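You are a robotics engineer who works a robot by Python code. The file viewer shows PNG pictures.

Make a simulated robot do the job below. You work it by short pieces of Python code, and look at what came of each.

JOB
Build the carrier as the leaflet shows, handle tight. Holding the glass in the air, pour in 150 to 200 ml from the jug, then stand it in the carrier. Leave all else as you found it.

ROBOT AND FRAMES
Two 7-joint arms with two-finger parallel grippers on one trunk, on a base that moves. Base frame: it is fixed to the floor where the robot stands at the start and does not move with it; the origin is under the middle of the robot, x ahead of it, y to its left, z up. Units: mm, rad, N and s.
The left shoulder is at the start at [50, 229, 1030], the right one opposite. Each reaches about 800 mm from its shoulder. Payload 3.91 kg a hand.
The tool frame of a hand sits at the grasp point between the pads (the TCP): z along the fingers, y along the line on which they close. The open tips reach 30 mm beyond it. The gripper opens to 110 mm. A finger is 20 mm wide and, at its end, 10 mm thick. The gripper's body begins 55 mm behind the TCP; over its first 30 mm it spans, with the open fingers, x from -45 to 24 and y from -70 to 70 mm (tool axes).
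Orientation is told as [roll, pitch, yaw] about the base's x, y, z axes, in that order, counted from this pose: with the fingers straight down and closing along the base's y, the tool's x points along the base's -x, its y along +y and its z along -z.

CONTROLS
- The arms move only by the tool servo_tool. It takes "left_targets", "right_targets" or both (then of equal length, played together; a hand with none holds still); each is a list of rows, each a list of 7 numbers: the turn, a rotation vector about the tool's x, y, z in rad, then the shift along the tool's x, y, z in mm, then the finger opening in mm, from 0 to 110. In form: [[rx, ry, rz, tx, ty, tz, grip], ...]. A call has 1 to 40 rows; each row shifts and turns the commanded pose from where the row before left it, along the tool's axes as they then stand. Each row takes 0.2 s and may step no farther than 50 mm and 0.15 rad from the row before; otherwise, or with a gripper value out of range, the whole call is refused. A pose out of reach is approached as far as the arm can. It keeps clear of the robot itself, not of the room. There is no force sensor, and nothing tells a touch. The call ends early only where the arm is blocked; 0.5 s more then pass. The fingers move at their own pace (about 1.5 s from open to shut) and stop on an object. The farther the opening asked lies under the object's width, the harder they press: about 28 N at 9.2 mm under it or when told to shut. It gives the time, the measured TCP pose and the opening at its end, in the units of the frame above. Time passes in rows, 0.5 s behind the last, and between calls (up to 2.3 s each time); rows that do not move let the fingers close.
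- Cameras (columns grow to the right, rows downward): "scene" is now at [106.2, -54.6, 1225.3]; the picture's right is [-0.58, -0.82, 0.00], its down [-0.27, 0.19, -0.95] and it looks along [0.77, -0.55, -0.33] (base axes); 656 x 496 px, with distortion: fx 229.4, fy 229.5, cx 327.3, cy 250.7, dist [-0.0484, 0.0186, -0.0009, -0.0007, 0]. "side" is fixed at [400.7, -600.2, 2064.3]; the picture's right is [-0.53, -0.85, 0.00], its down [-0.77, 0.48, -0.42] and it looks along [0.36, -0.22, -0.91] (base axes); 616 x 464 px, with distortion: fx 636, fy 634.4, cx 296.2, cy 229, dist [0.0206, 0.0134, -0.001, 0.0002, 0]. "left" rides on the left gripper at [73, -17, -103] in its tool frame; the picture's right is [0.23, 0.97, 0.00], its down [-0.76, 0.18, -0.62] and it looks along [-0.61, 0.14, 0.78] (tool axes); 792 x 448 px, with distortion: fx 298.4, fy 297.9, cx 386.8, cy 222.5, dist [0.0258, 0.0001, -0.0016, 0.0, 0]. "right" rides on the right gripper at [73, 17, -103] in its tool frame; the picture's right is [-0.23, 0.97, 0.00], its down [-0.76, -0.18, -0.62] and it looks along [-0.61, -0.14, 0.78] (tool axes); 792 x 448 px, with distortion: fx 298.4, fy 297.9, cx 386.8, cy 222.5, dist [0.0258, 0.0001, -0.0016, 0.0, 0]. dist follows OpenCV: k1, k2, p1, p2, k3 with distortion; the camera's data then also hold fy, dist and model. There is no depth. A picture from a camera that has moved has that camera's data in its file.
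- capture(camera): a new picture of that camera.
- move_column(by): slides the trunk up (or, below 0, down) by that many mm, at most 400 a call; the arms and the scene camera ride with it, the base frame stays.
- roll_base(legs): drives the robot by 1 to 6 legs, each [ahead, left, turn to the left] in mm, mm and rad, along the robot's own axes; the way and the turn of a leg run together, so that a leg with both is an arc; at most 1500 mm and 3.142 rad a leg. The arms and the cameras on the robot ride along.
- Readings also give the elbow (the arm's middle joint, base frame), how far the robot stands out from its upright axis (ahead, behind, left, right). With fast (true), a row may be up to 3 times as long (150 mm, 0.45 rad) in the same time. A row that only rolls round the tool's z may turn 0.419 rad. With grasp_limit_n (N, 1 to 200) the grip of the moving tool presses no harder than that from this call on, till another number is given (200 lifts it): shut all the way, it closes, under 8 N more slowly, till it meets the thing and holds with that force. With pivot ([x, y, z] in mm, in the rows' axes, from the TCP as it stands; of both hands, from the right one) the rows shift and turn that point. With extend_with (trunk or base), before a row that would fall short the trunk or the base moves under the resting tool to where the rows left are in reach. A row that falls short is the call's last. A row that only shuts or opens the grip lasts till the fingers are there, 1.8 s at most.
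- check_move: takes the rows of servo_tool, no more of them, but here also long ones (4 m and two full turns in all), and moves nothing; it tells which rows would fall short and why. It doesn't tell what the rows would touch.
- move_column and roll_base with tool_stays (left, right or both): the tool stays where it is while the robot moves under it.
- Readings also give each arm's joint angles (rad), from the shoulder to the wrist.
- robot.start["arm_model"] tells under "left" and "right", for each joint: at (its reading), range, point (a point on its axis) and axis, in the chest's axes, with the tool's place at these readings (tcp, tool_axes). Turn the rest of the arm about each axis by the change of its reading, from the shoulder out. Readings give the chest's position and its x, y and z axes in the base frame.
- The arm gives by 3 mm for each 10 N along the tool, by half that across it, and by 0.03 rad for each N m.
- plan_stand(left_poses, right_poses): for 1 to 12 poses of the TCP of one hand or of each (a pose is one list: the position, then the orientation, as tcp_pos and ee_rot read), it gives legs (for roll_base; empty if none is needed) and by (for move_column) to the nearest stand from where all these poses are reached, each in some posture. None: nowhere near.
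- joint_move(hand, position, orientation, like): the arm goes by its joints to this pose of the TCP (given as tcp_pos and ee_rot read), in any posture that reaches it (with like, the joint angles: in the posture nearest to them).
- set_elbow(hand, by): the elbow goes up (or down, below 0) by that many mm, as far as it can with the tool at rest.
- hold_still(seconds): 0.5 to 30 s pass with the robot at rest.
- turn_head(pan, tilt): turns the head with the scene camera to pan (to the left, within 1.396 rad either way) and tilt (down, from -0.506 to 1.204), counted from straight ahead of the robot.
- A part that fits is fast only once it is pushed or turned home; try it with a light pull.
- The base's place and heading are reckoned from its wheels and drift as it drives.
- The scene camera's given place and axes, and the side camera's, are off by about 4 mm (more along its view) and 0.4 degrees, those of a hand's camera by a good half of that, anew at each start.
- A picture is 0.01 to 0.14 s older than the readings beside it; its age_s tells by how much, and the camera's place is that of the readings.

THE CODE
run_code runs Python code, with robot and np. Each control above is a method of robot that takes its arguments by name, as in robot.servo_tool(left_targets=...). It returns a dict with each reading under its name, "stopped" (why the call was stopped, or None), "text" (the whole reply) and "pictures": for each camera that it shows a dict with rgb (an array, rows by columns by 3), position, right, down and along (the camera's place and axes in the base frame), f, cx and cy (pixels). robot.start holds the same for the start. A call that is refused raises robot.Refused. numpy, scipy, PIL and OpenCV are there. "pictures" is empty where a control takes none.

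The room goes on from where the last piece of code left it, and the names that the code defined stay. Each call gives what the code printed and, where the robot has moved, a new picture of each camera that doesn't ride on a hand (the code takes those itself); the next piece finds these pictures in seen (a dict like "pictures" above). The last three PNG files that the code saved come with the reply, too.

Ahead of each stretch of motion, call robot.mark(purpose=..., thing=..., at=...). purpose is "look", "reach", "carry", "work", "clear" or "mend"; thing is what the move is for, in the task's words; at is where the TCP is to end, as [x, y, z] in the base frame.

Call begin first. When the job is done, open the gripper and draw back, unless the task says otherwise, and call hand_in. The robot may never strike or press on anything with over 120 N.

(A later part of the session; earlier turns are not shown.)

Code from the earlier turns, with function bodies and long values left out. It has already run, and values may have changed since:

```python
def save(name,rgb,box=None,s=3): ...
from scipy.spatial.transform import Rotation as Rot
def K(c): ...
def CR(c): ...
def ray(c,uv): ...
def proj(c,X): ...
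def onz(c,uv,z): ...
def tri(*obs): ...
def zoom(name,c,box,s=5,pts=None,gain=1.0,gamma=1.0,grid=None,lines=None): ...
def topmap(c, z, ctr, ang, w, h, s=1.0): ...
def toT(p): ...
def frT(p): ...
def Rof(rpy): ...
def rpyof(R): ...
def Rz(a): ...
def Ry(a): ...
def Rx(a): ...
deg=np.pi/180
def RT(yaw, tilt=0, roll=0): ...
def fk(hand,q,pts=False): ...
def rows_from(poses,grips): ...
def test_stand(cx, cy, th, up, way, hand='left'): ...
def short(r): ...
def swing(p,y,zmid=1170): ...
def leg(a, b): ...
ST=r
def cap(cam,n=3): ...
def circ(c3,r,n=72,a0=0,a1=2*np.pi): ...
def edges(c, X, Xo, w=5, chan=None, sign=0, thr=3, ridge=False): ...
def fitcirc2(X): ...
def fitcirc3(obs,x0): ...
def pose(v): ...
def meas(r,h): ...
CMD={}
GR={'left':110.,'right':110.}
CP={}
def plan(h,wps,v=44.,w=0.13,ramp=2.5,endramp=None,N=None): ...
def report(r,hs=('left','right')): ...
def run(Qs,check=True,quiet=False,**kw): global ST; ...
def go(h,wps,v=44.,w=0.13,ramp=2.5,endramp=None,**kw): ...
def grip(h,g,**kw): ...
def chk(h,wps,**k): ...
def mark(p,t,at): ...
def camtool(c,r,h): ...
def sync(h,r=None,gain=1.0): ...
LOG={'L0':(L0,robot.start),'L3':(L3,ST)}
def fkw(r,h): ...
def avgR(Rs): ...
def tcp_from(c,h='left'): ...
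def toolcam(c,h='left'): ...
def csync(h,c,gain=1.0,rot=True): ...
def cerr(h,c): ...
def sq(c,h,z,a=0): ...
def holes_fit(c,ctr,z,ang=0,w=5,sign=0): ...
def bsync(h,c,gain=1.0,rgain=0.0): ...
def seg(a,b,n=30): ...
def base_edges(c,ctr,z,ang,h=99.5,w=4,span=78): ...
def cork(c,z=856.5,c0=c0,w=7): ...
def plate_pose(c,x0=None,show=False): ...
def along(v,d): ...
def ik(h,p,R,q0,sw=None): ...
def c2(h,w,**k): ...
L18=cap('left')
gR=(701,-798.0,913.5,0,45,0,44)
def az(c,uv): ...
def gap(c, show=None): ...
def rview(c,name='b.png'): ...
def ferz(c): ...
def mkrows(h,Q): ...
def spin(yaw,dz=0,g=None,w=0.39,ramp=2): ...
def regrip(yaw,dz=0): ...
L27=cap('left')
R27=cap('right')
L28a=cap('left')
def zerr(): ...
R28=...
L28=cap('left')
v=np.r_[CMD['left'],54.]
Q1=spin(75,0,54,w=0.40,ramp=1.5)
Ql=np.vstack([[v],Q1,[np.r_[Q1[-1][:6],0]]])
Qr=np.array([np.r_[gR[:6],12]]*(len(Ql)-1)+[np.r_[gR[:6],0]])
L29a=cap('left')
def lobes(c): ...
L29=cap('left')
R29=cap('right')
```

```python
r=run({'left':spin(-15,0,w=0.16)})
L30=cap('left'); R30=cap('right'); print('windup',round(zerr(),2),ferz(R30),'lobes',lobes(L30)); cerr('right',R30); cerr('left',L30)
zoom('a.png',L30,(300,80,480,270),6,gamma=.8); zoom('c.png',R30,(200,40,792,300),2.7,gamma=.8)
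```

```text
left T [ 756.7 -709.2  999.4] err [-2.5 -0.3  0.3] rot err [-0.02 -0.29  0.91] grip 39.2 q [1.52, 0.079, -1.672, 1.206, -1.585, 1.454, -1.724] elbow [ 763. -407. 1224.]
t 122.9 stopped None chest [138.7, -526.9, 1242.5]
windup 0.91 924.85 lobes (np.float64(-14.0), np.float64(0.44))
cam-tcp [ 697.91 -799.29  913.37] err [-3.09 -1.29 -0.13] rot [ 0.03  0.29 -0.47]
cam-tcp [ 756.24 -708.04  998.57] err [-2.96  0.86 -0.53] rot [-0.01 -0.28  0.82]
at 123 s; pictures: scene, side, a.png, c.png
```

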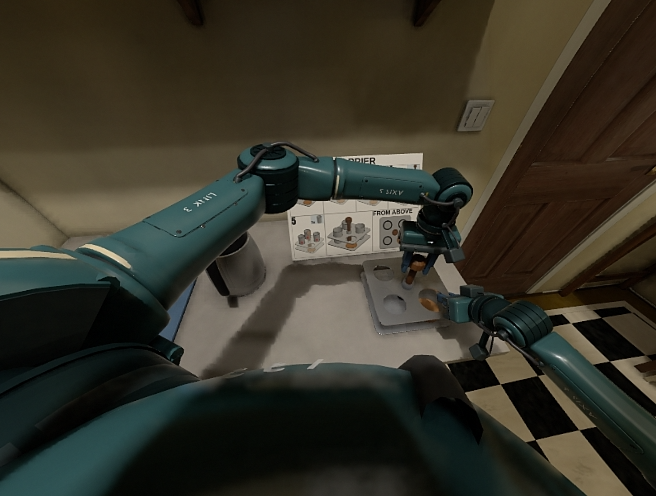

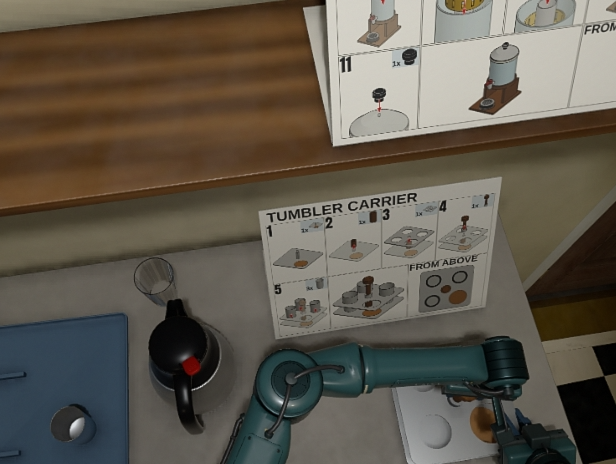

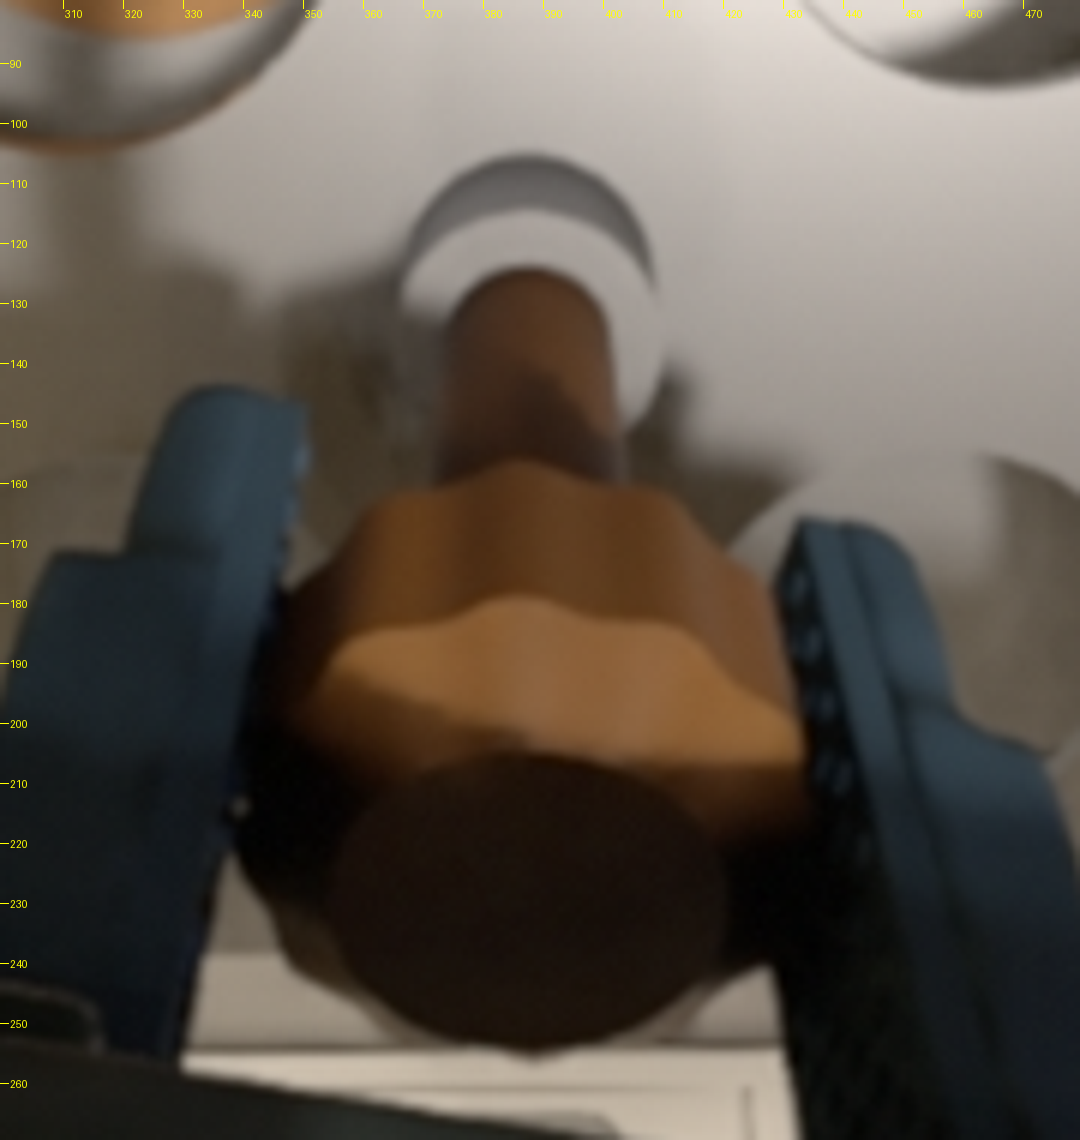

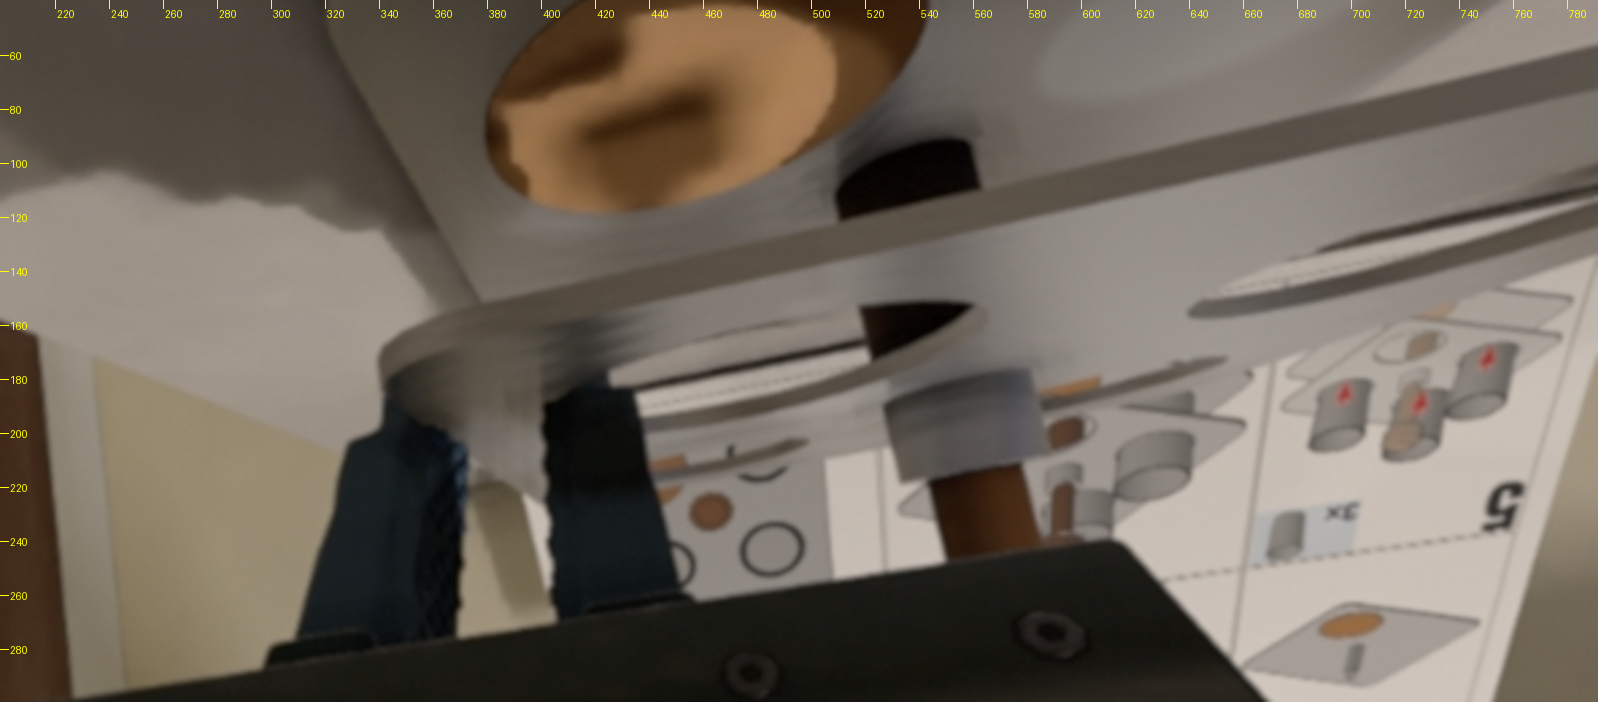

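```python
r=run({'left':spin(-55,0,w=0.14)})
L31=cap('left'); R31=cap('right'); print('windup',round(zerr(),2),ferz(R31),'lobes',lobes(L31)); cerr('right',R31); cerr('left',L31)
zoom('a.png',L31,(300,80,480,270),6,gamma=.8); zoom('c.png',R31,(200,40,792,300),2.7,gamma=.8)
```

```text
left T [ 757.4 -708.3  998.4] err [-1.8  0.6 -0.7] rot err [-0.2  -0.21  1.26] grip 38.9 q [1.518, 0.08, -1.672, 1.206, -1.585, 1.45, -2.423] elbow [ 763. -407. 1224.]
t 127.0 stopped None chest [138.7, -526.8, 1242.4]
windup 1.26 925.25 lobes (np.float64(13.8), np.float64(0.44))
cam-tcp [ 697.76 -798.54  913.74] err [-3.24 -0.54  0.24] rot [ 0.07  0.3  -0.51]
cam-tcp [ 757.3  -707.18  999.33] err [-1.9   1.72  0.23] rot [-0.22 -0.25  1.17]
at 127 s; pictures: scene, side, a.png, c.png
```

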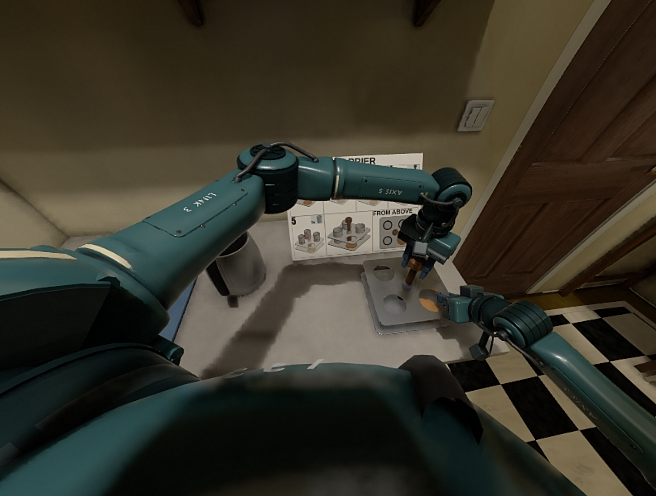

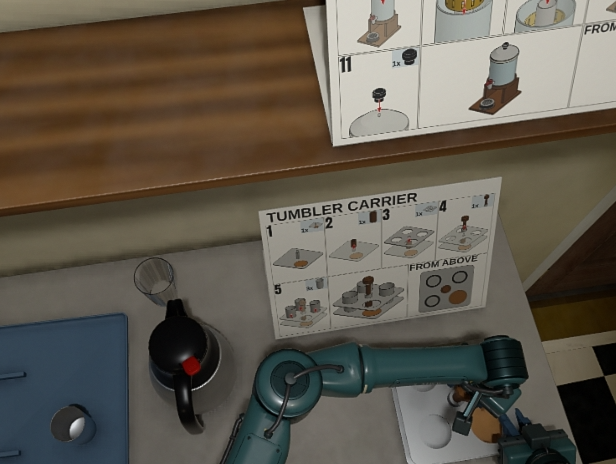

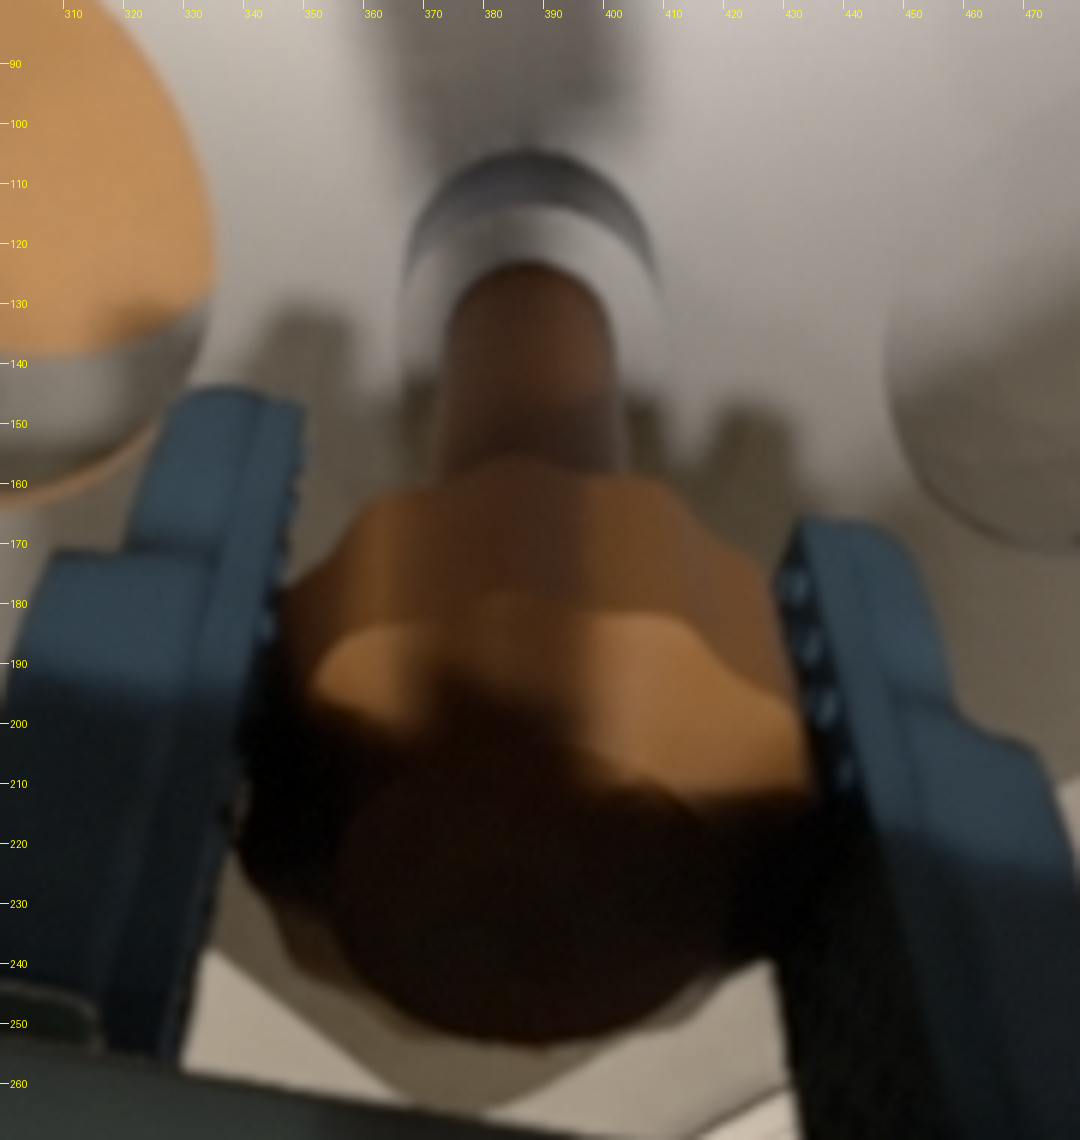

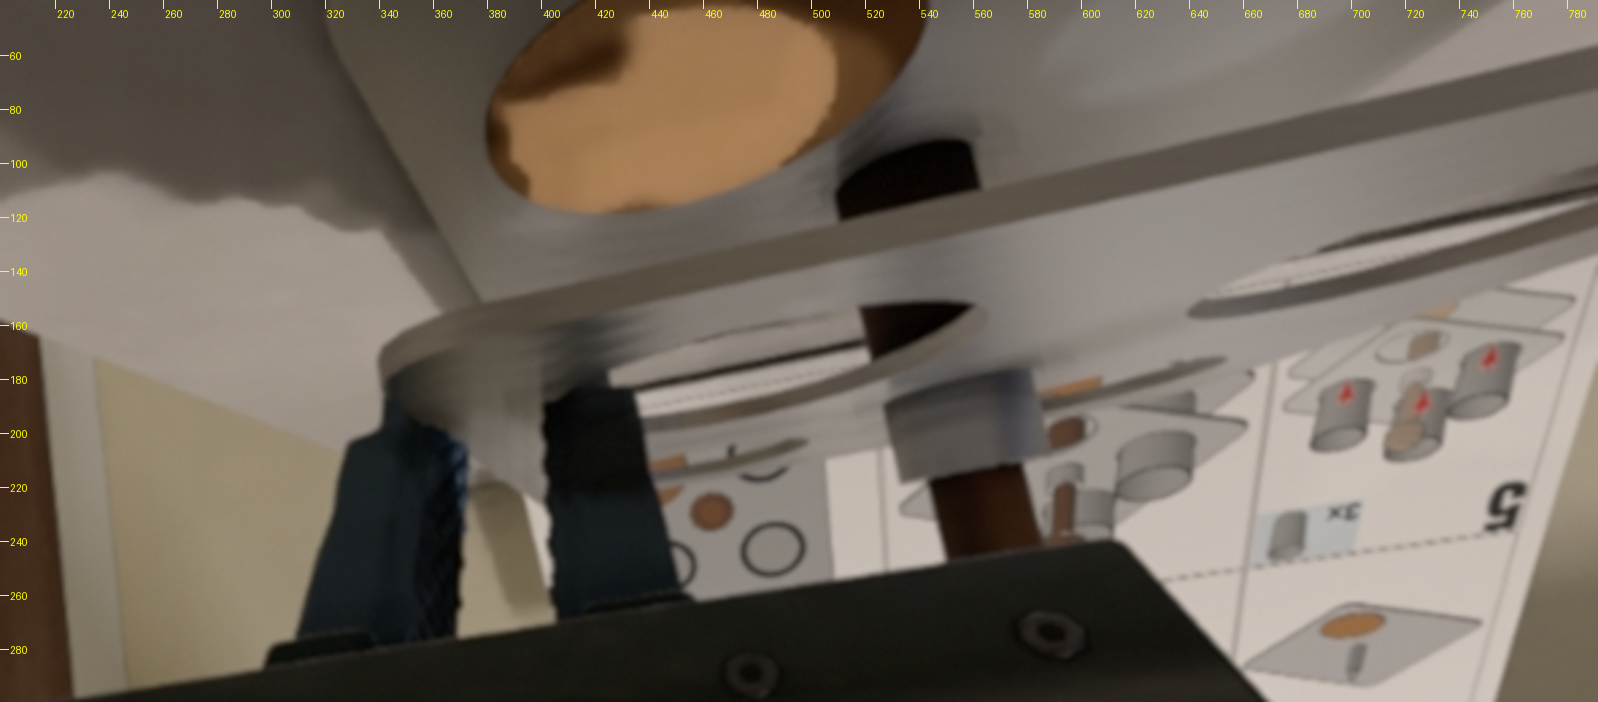

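```python
r=run({'left':spin(-80,0,w=0.12)})
L32=cap('left'); R32=cap('right'); print('windup',round(zerr(),2),ferz(R32),'lobes',lobes(L32)); cerr('right',R32); cerr('left',L32)
zoom('a.png',L32,(300,80,480,270),6,gamma=.8); zoom('c.png',L32,(0,0,792,448),2)
```

```text
left T [ 757.7 -710.1  998.5] err [-1.5 -1.2 -0.6] rot err [-0.15  0.5   0.93] grip 39.0 q [1.517, 0.075, -1.669, 1.19, -1.576, 1.452, -2.875] elbow [ 763. -411. 1224.]
t 130.9 stopped None chest [138.6, -527.4, 1242.5]
windup 0.93 924.5 lobes (np.float64(8.4), np.float64(0.23))
cam-tcp [ 698.   -799.52  912.86] err [-3.   -1.52 -0.64] rot [ 0.19  0.27 -0.42]
cam-tcp [ 757.9  -709.93  999.49] err [-1.3  -1.03  0.39] rot [-0.27  0.26  0.83]
at 131 s; pictures: scene, side, a.png, c.png
```

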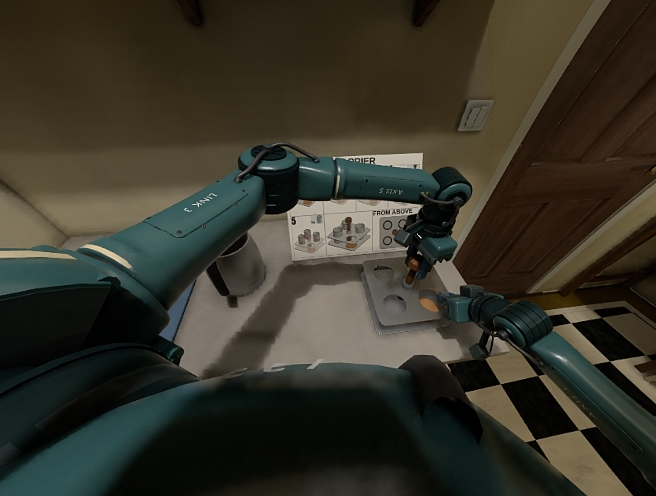

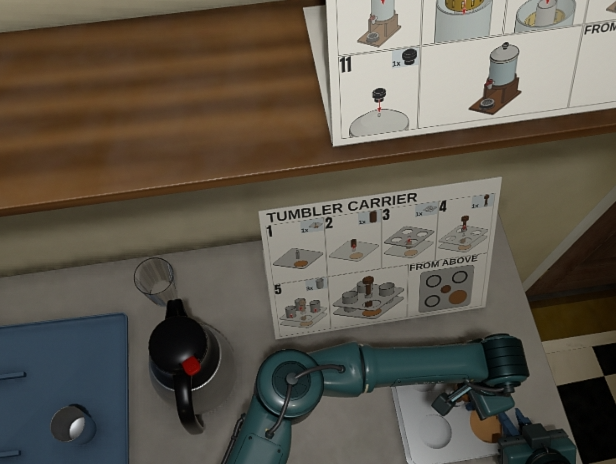

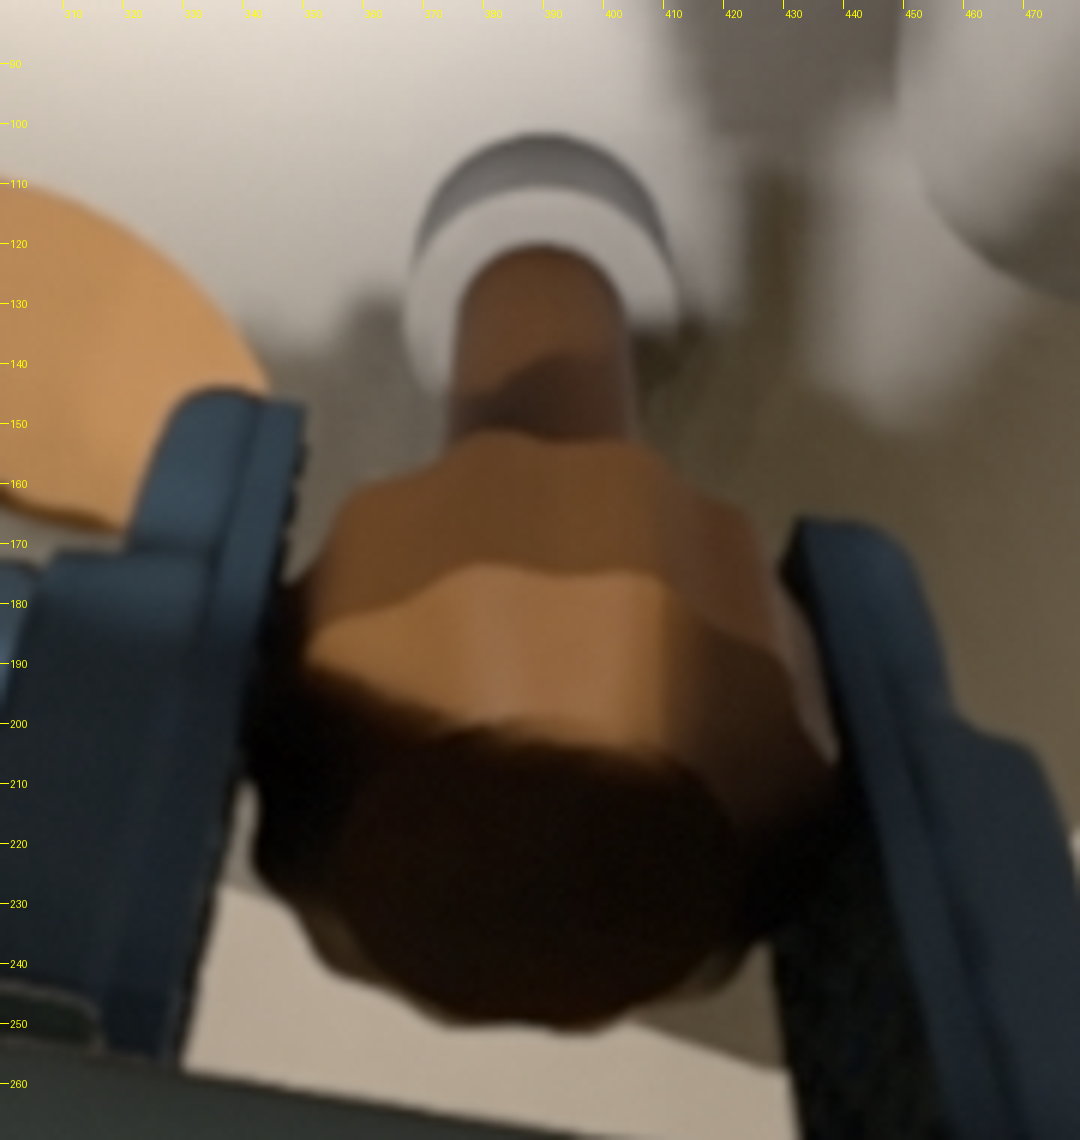

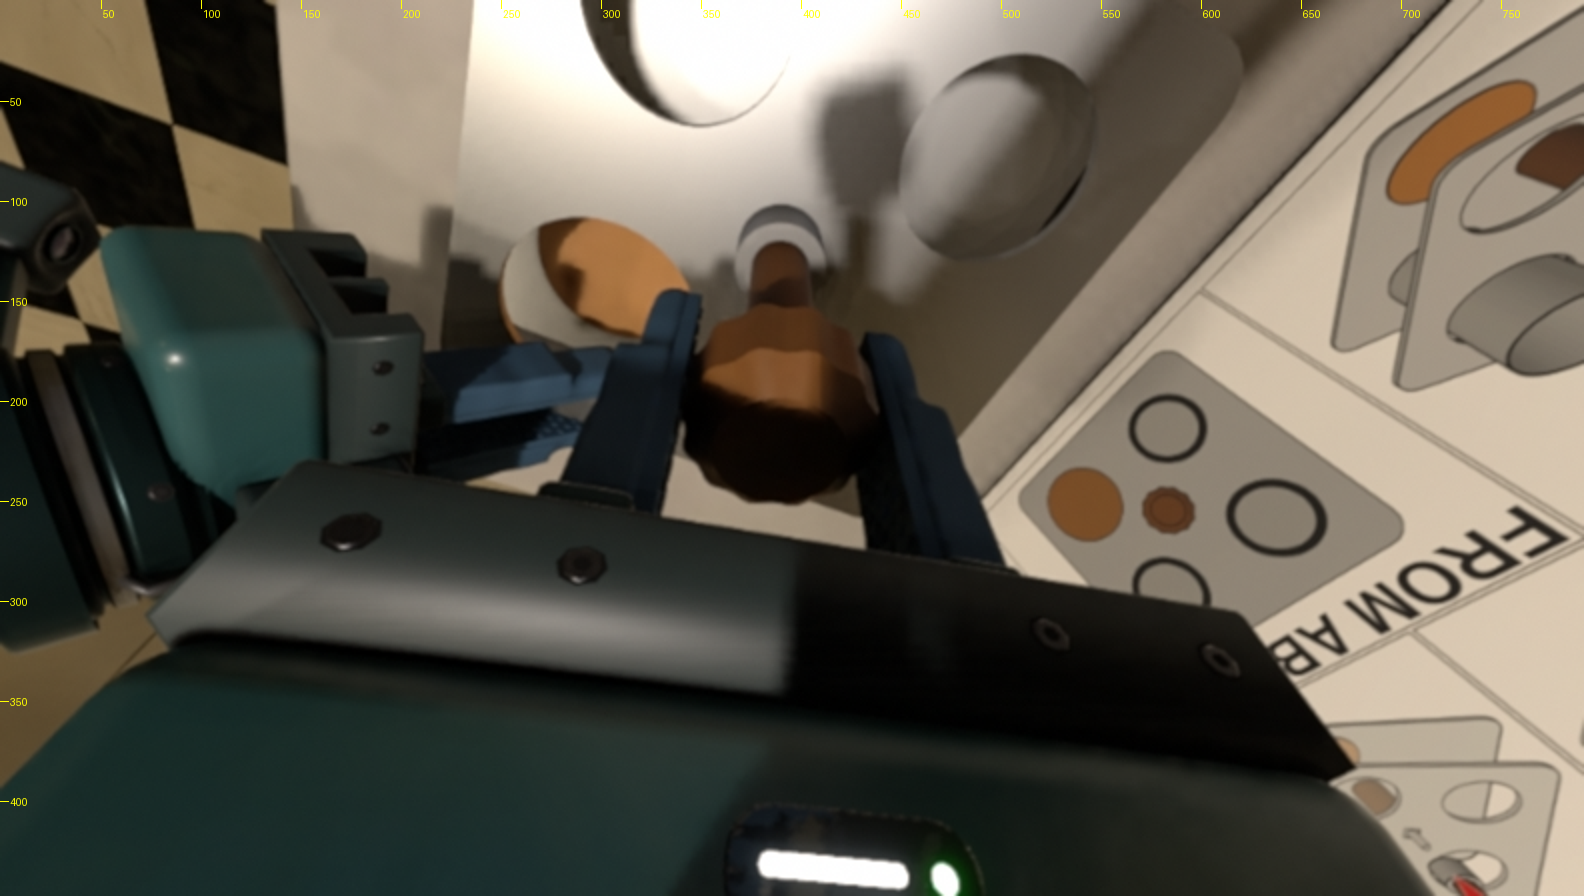

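```python
mark('clear','handle and plate',(757,-708,1070))
r=run({'left':np.array([np.r_[CMD['left'],60]]),'right':np.array([np.r_[gR[:6],44]])},check=False,quiet=True)
Ql=plan('left',[(758,-706,1062,-72,0,0,70),(762,-620,1125,-45,0,0,80),(780,-440,1170,-5,0,0,90),(815,-265,1180,35,0,0,90)],endramp=3)
Qr=plan('right',[along(gR,-80)],v=25)
mark('reach','first tumbler',(704,158,948))
r=run({'left':Ql,'right':Qr})
L33=cap('left'); LOG['L33']=(L33,ST); R33=cap('right'); cerr('left',L33)
zoom('a.png',L33,(0,0,792,448),2,gamma=.6); zoom('b.png',R33,(0,0,792,448),2,gamma=.8)
```

```text
left T [ 815.4 -264.4 1181.4] err [0.4 0.6 1.4] rot err [ 0.16 -0.23  0.07] grip 89.8 q [1.902, 1.484, -1.491, 2.082, -1.34, 1.913, -1.36] elbow [ 688.  -14. 1268.]
right T [ 644.2 -798.2  970.6] err [-0.2 -0.2  0.5] rot err [ 0.2  -0.21 -0.2 ] grip 44.7 q [0.442, 0.901, -0.791, 2.164, -2.548, 1.005, -2.635] elbow [ 232. -906. 1070.]
t 136.5 stopped None chest [138.0, -526.1, 1249.5]
cam-tcp [ 813.79 -264.92 1180.45] err [-1.21  0.08  0.45] rot [ 0.18 -0.19  0.12]
at 136 s; pictures: scene, side, a.png, b.png
```

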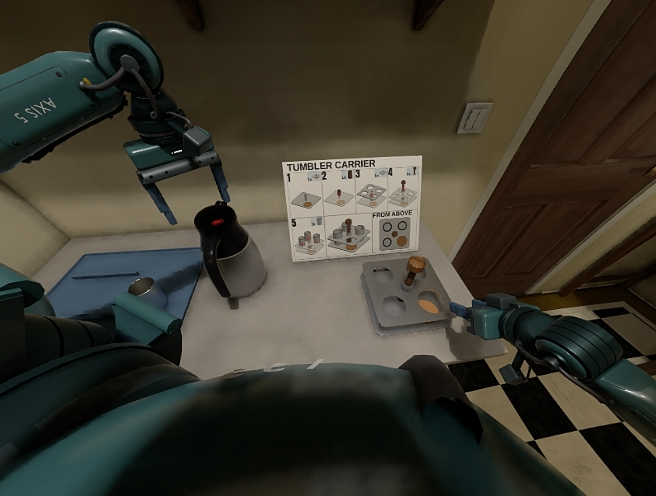

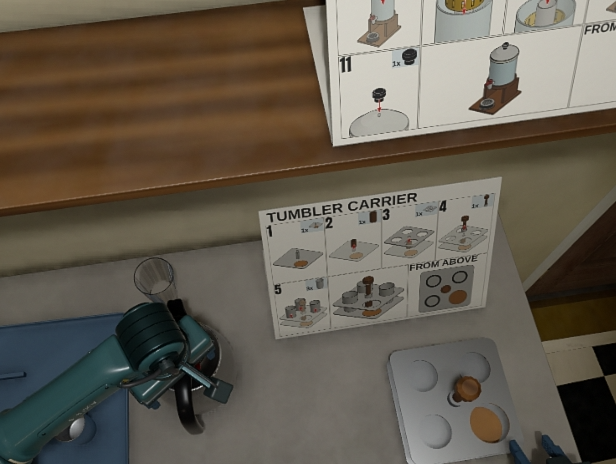

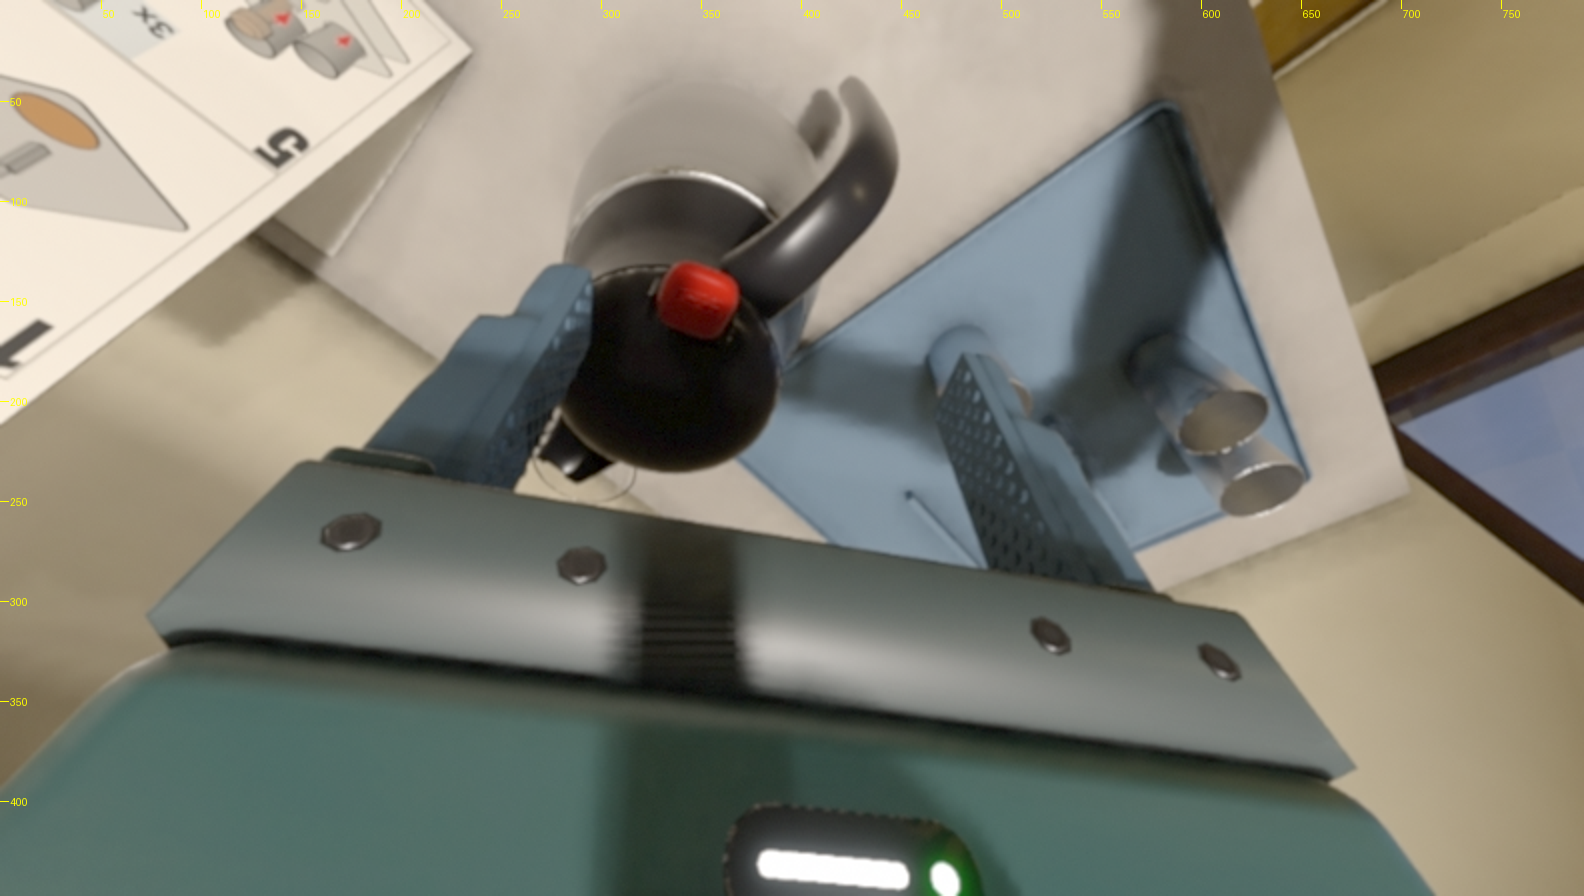

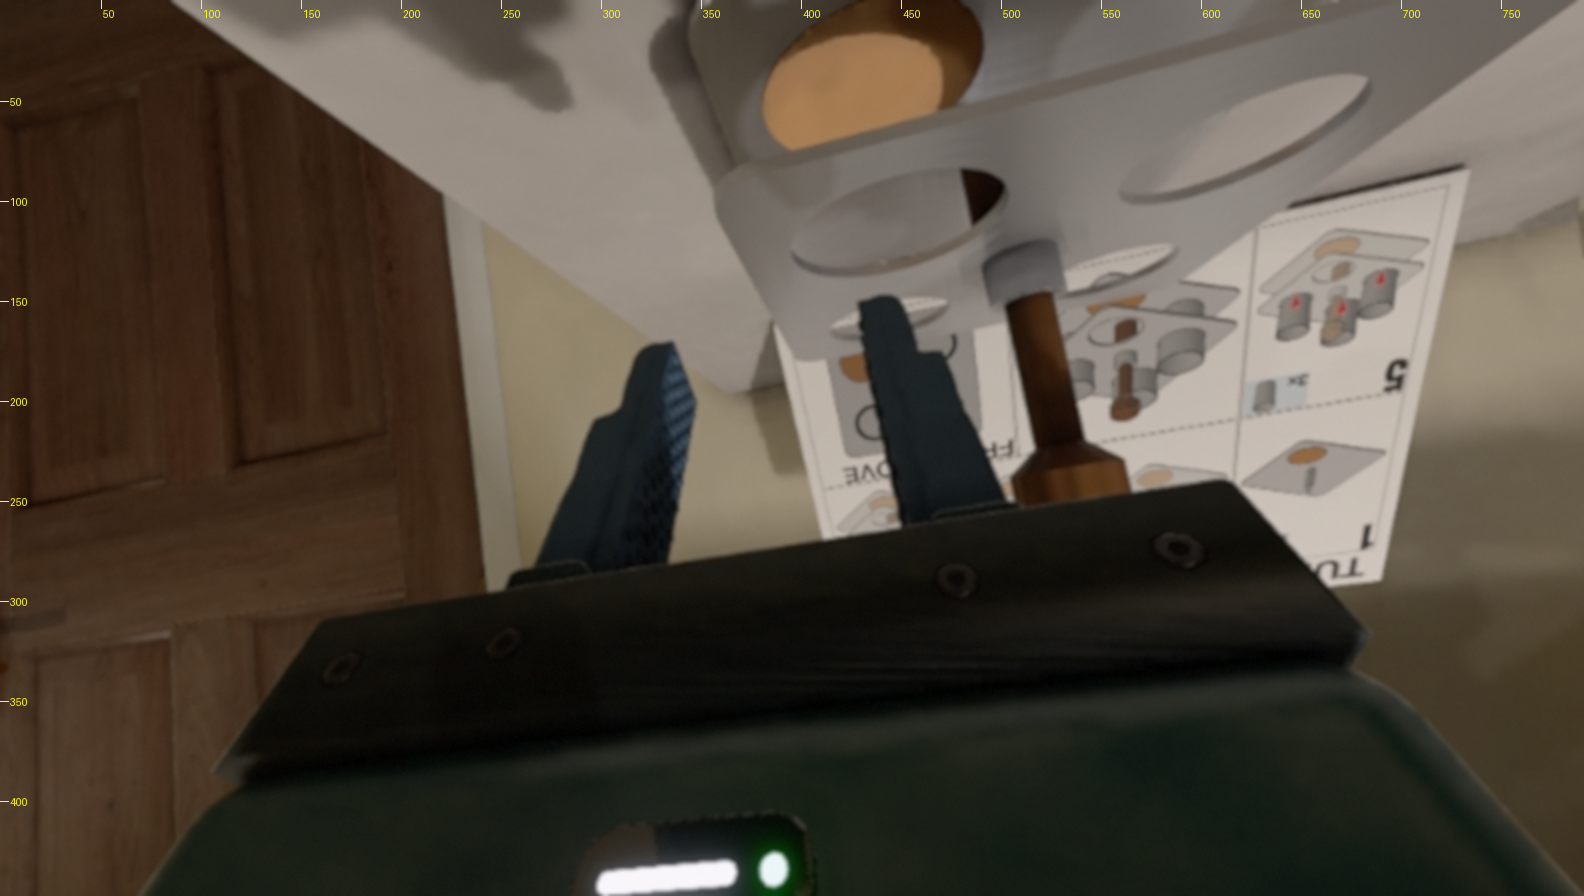

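```python
L33=cap('left',8)
zoom('a.png',L33,(255,110,410,260),8,gamma=.45,gain=1.3)
zoom('b.png',L33,(310,120,385,180),18,gamma=.7,gain=1.3)
def tpath_out(p,yaw,y0):
    return [(790,-120,1160,y0+(yaw-y0)*.35,0,0,86),((p[0]+790)/2,(p[1]-120)/2+20,1105,y0+(yaw-y0)*.8,0,0,82),(p[0],p[1]-4,1035,yaw,0,0,78)]
def tpath_back(p,yaw,hole,yaw2,g=0):
    d=yaw2-yaw
    return [(p[0],p[1],1010,yaw,0,0,g),(p[0]+(755-p[0])*.35,p[1]+(-120-p[1])*.3,1095,yaw+d*.08,0,0,g),(758,-120,1170,yaw+d*.25,0,0,g),(764,-260,1196,yaw+d*.45,0,0,g),(764+(hole[0]-764)*.2,-420,1180,yaw+d*.68,0,0,g),(hole[0]*.8+764*.2,hole[1]+75,1135,yaw+d*.95,0,0,g),(hole[0],hole[1]+8,1060,yaw2,0,0,g),(hole[0],hole[1],1015,yaw2,0,0,g)]
p=(704,158); hole=(805.5,-757)
for yaw in (75,90):
    print(c2('left',tpath_out(p,yaw,35)+[(p[0],p[1],950,yaw,0,0,76)]+tpath_back(p,yaw,hole,-20)+[(hole[0],hole[1],950,-20,0,0,0)]))
```

```text
every row is in reach
every row is in reach
at 136 s; pictures: scene, side, a.png, b.png
```

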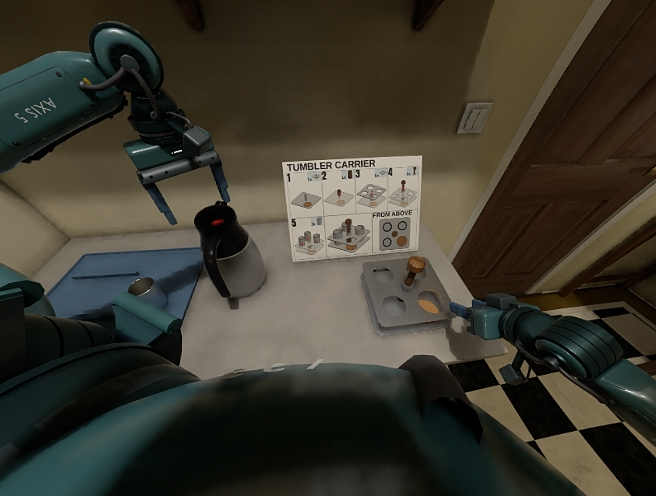

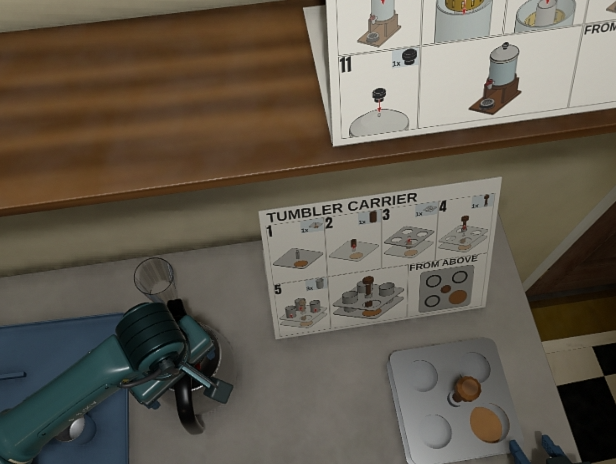

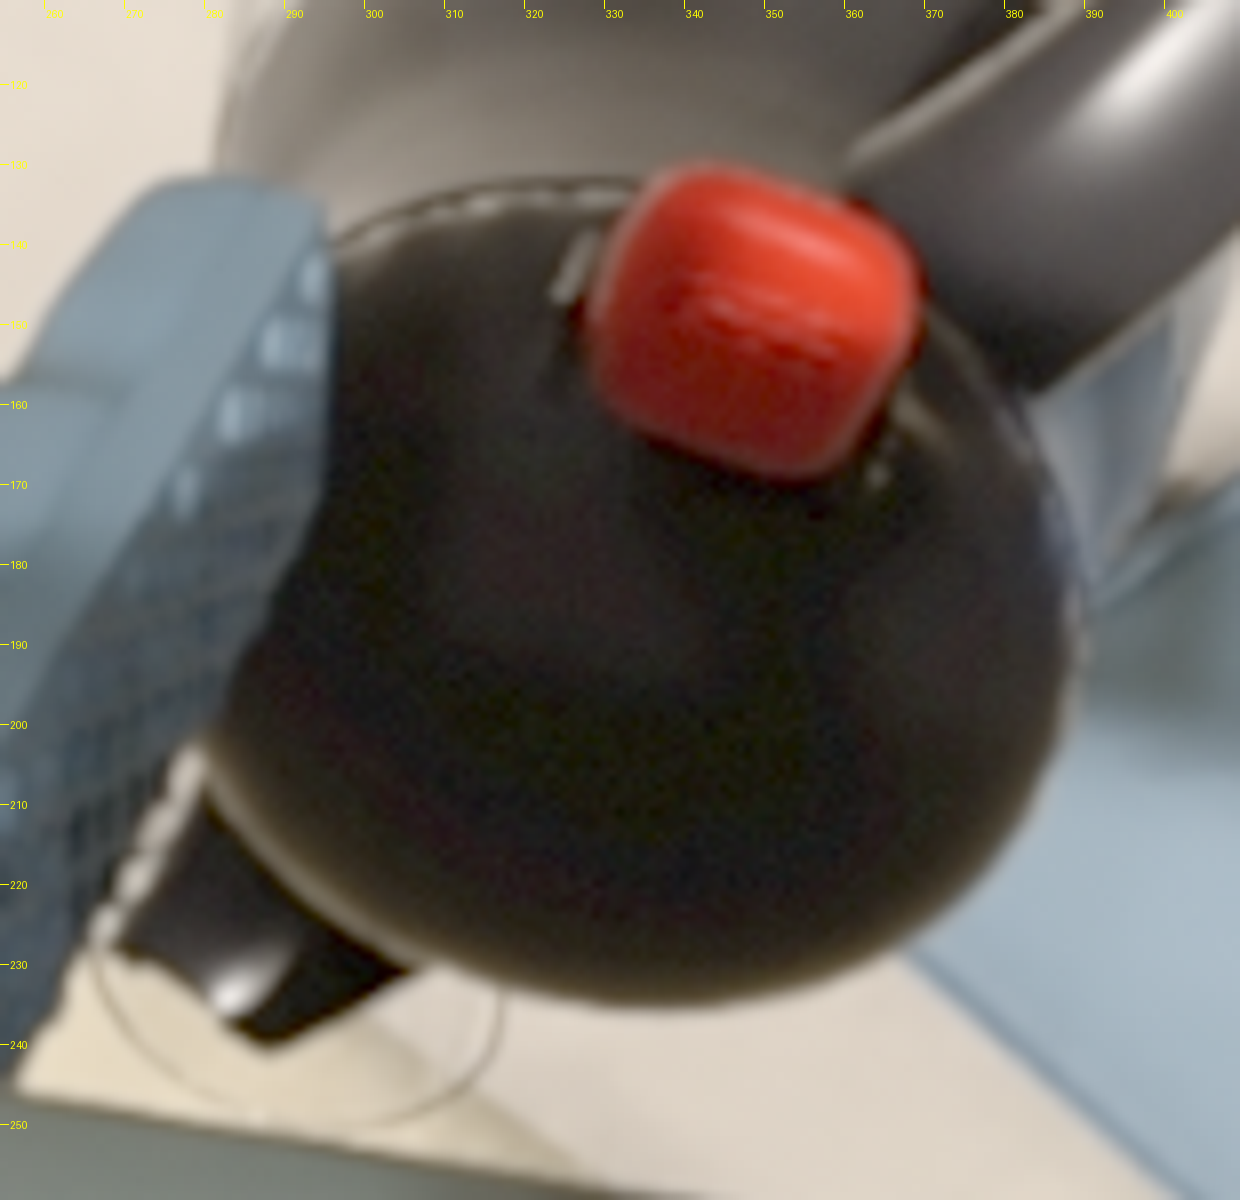

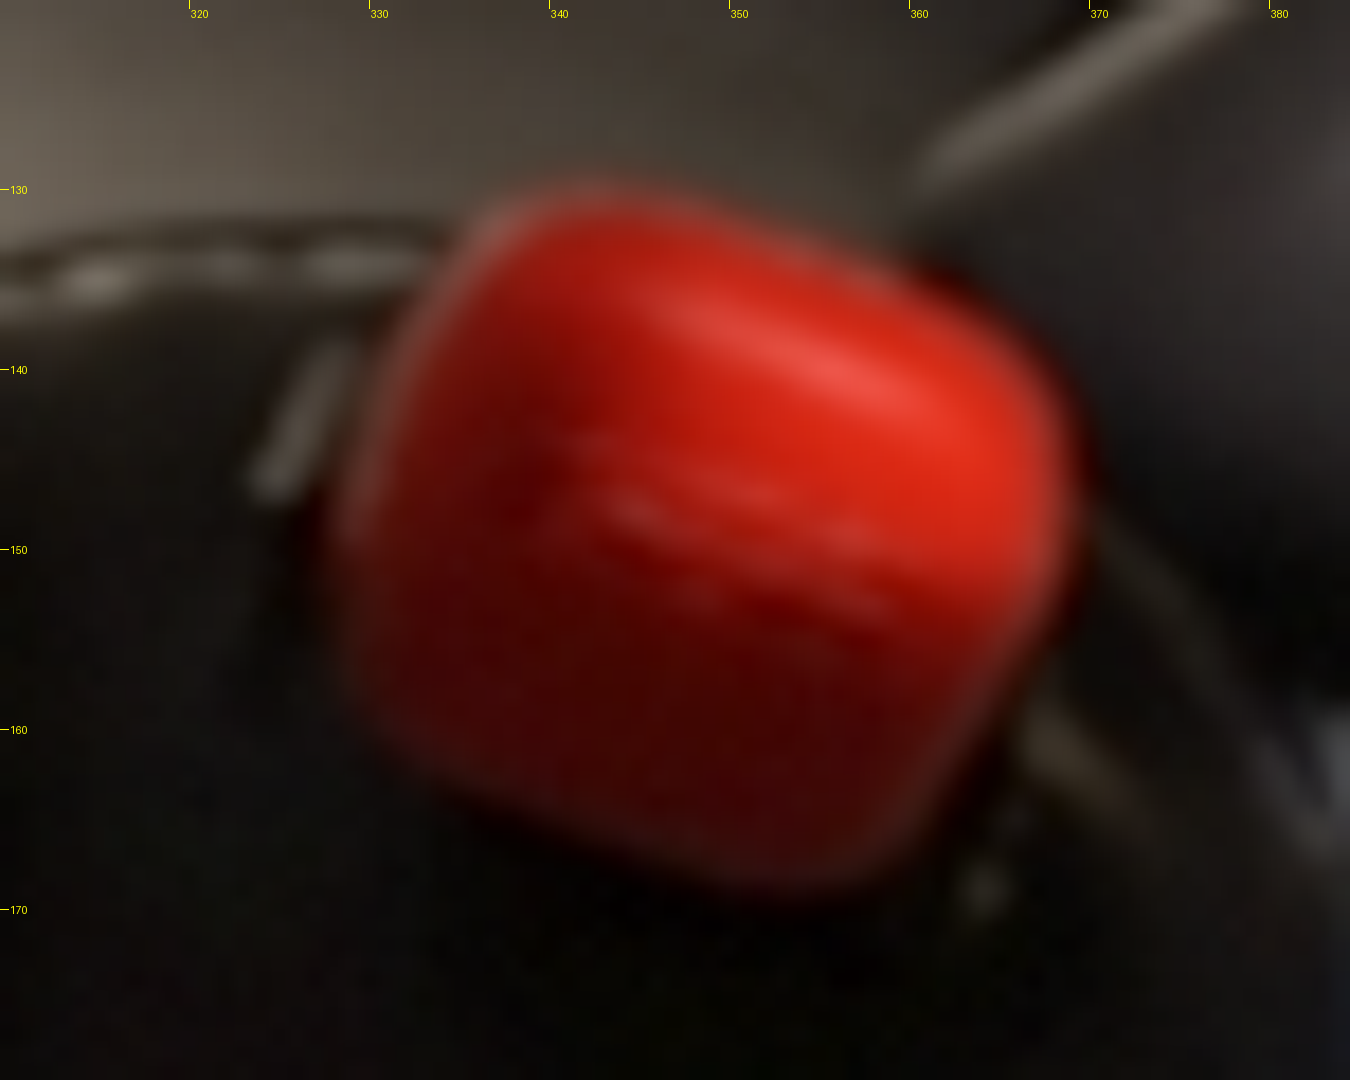

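```python
p=(703,160)
r=go('left',tpath_out(p,80,35),endramp=3.5)
L34=cap('left'); LOG['L34']=(L34,ST); cerr('left',L34)
def rim(c,p0,z=944,r0=28,w=7):
    cc=frT((p0[0],p0[1],z)); e=edges(c,circ(cc,r0),circ(cc,r0+2),w=w,chan=(1,0,-.3),sign=1,ridge=True,thr=4)
    f,m=fitcirc2(onz(c,e,z)); cc=np.r_[f[:2],z]
    e=edges(c,circ(cc,f[2]),circ(cc,f[2]+2),w=3,chan=(1,0,-.3),sign=1,ridge=True,thr=3)
    f,m=fitcirc2(onz(c,e,z)); return toT(f),m,e
f,m,e=rim(L34,p); f18,m18,e18=rim(L18,p); print(f,m,f18,m18)
print(toT(fitcirc3([(L34,e),(L18,e18)],np.r_[frT((703,160,944)),28])[0]))
zoom('a.png',L34,(0,0,792,448),2,gamma=.8,pts=e)
```

```text
left T [ 700.6  156.2 1034.6] err [-2.4  0.2 -0.4] rot err [-0.25 -0.07 -0.01] grip 78.8 q [1.499, 2.395, -1.644, 1.552, -1.511, 1.452, -2.065] elbow [ 421.   45. 1260.]
t 139.6 stopped None chest [138.8, -526.6, 1246.8]
cam-tcp [ 700.25  157.82 1035.52] err [-2.75  1.82  0.52] rot [-0.22  0.12  0.11]
[698.809961   164.41101648  28.00569013] 0.09192899620536821 [703.69021855 160.92706886  27.90508183] 0.1634020771155562
[698.78841008 167.97001391 935.87246101  29.2198283 ]
at 140 s; pictures: scene, side, a.png
```

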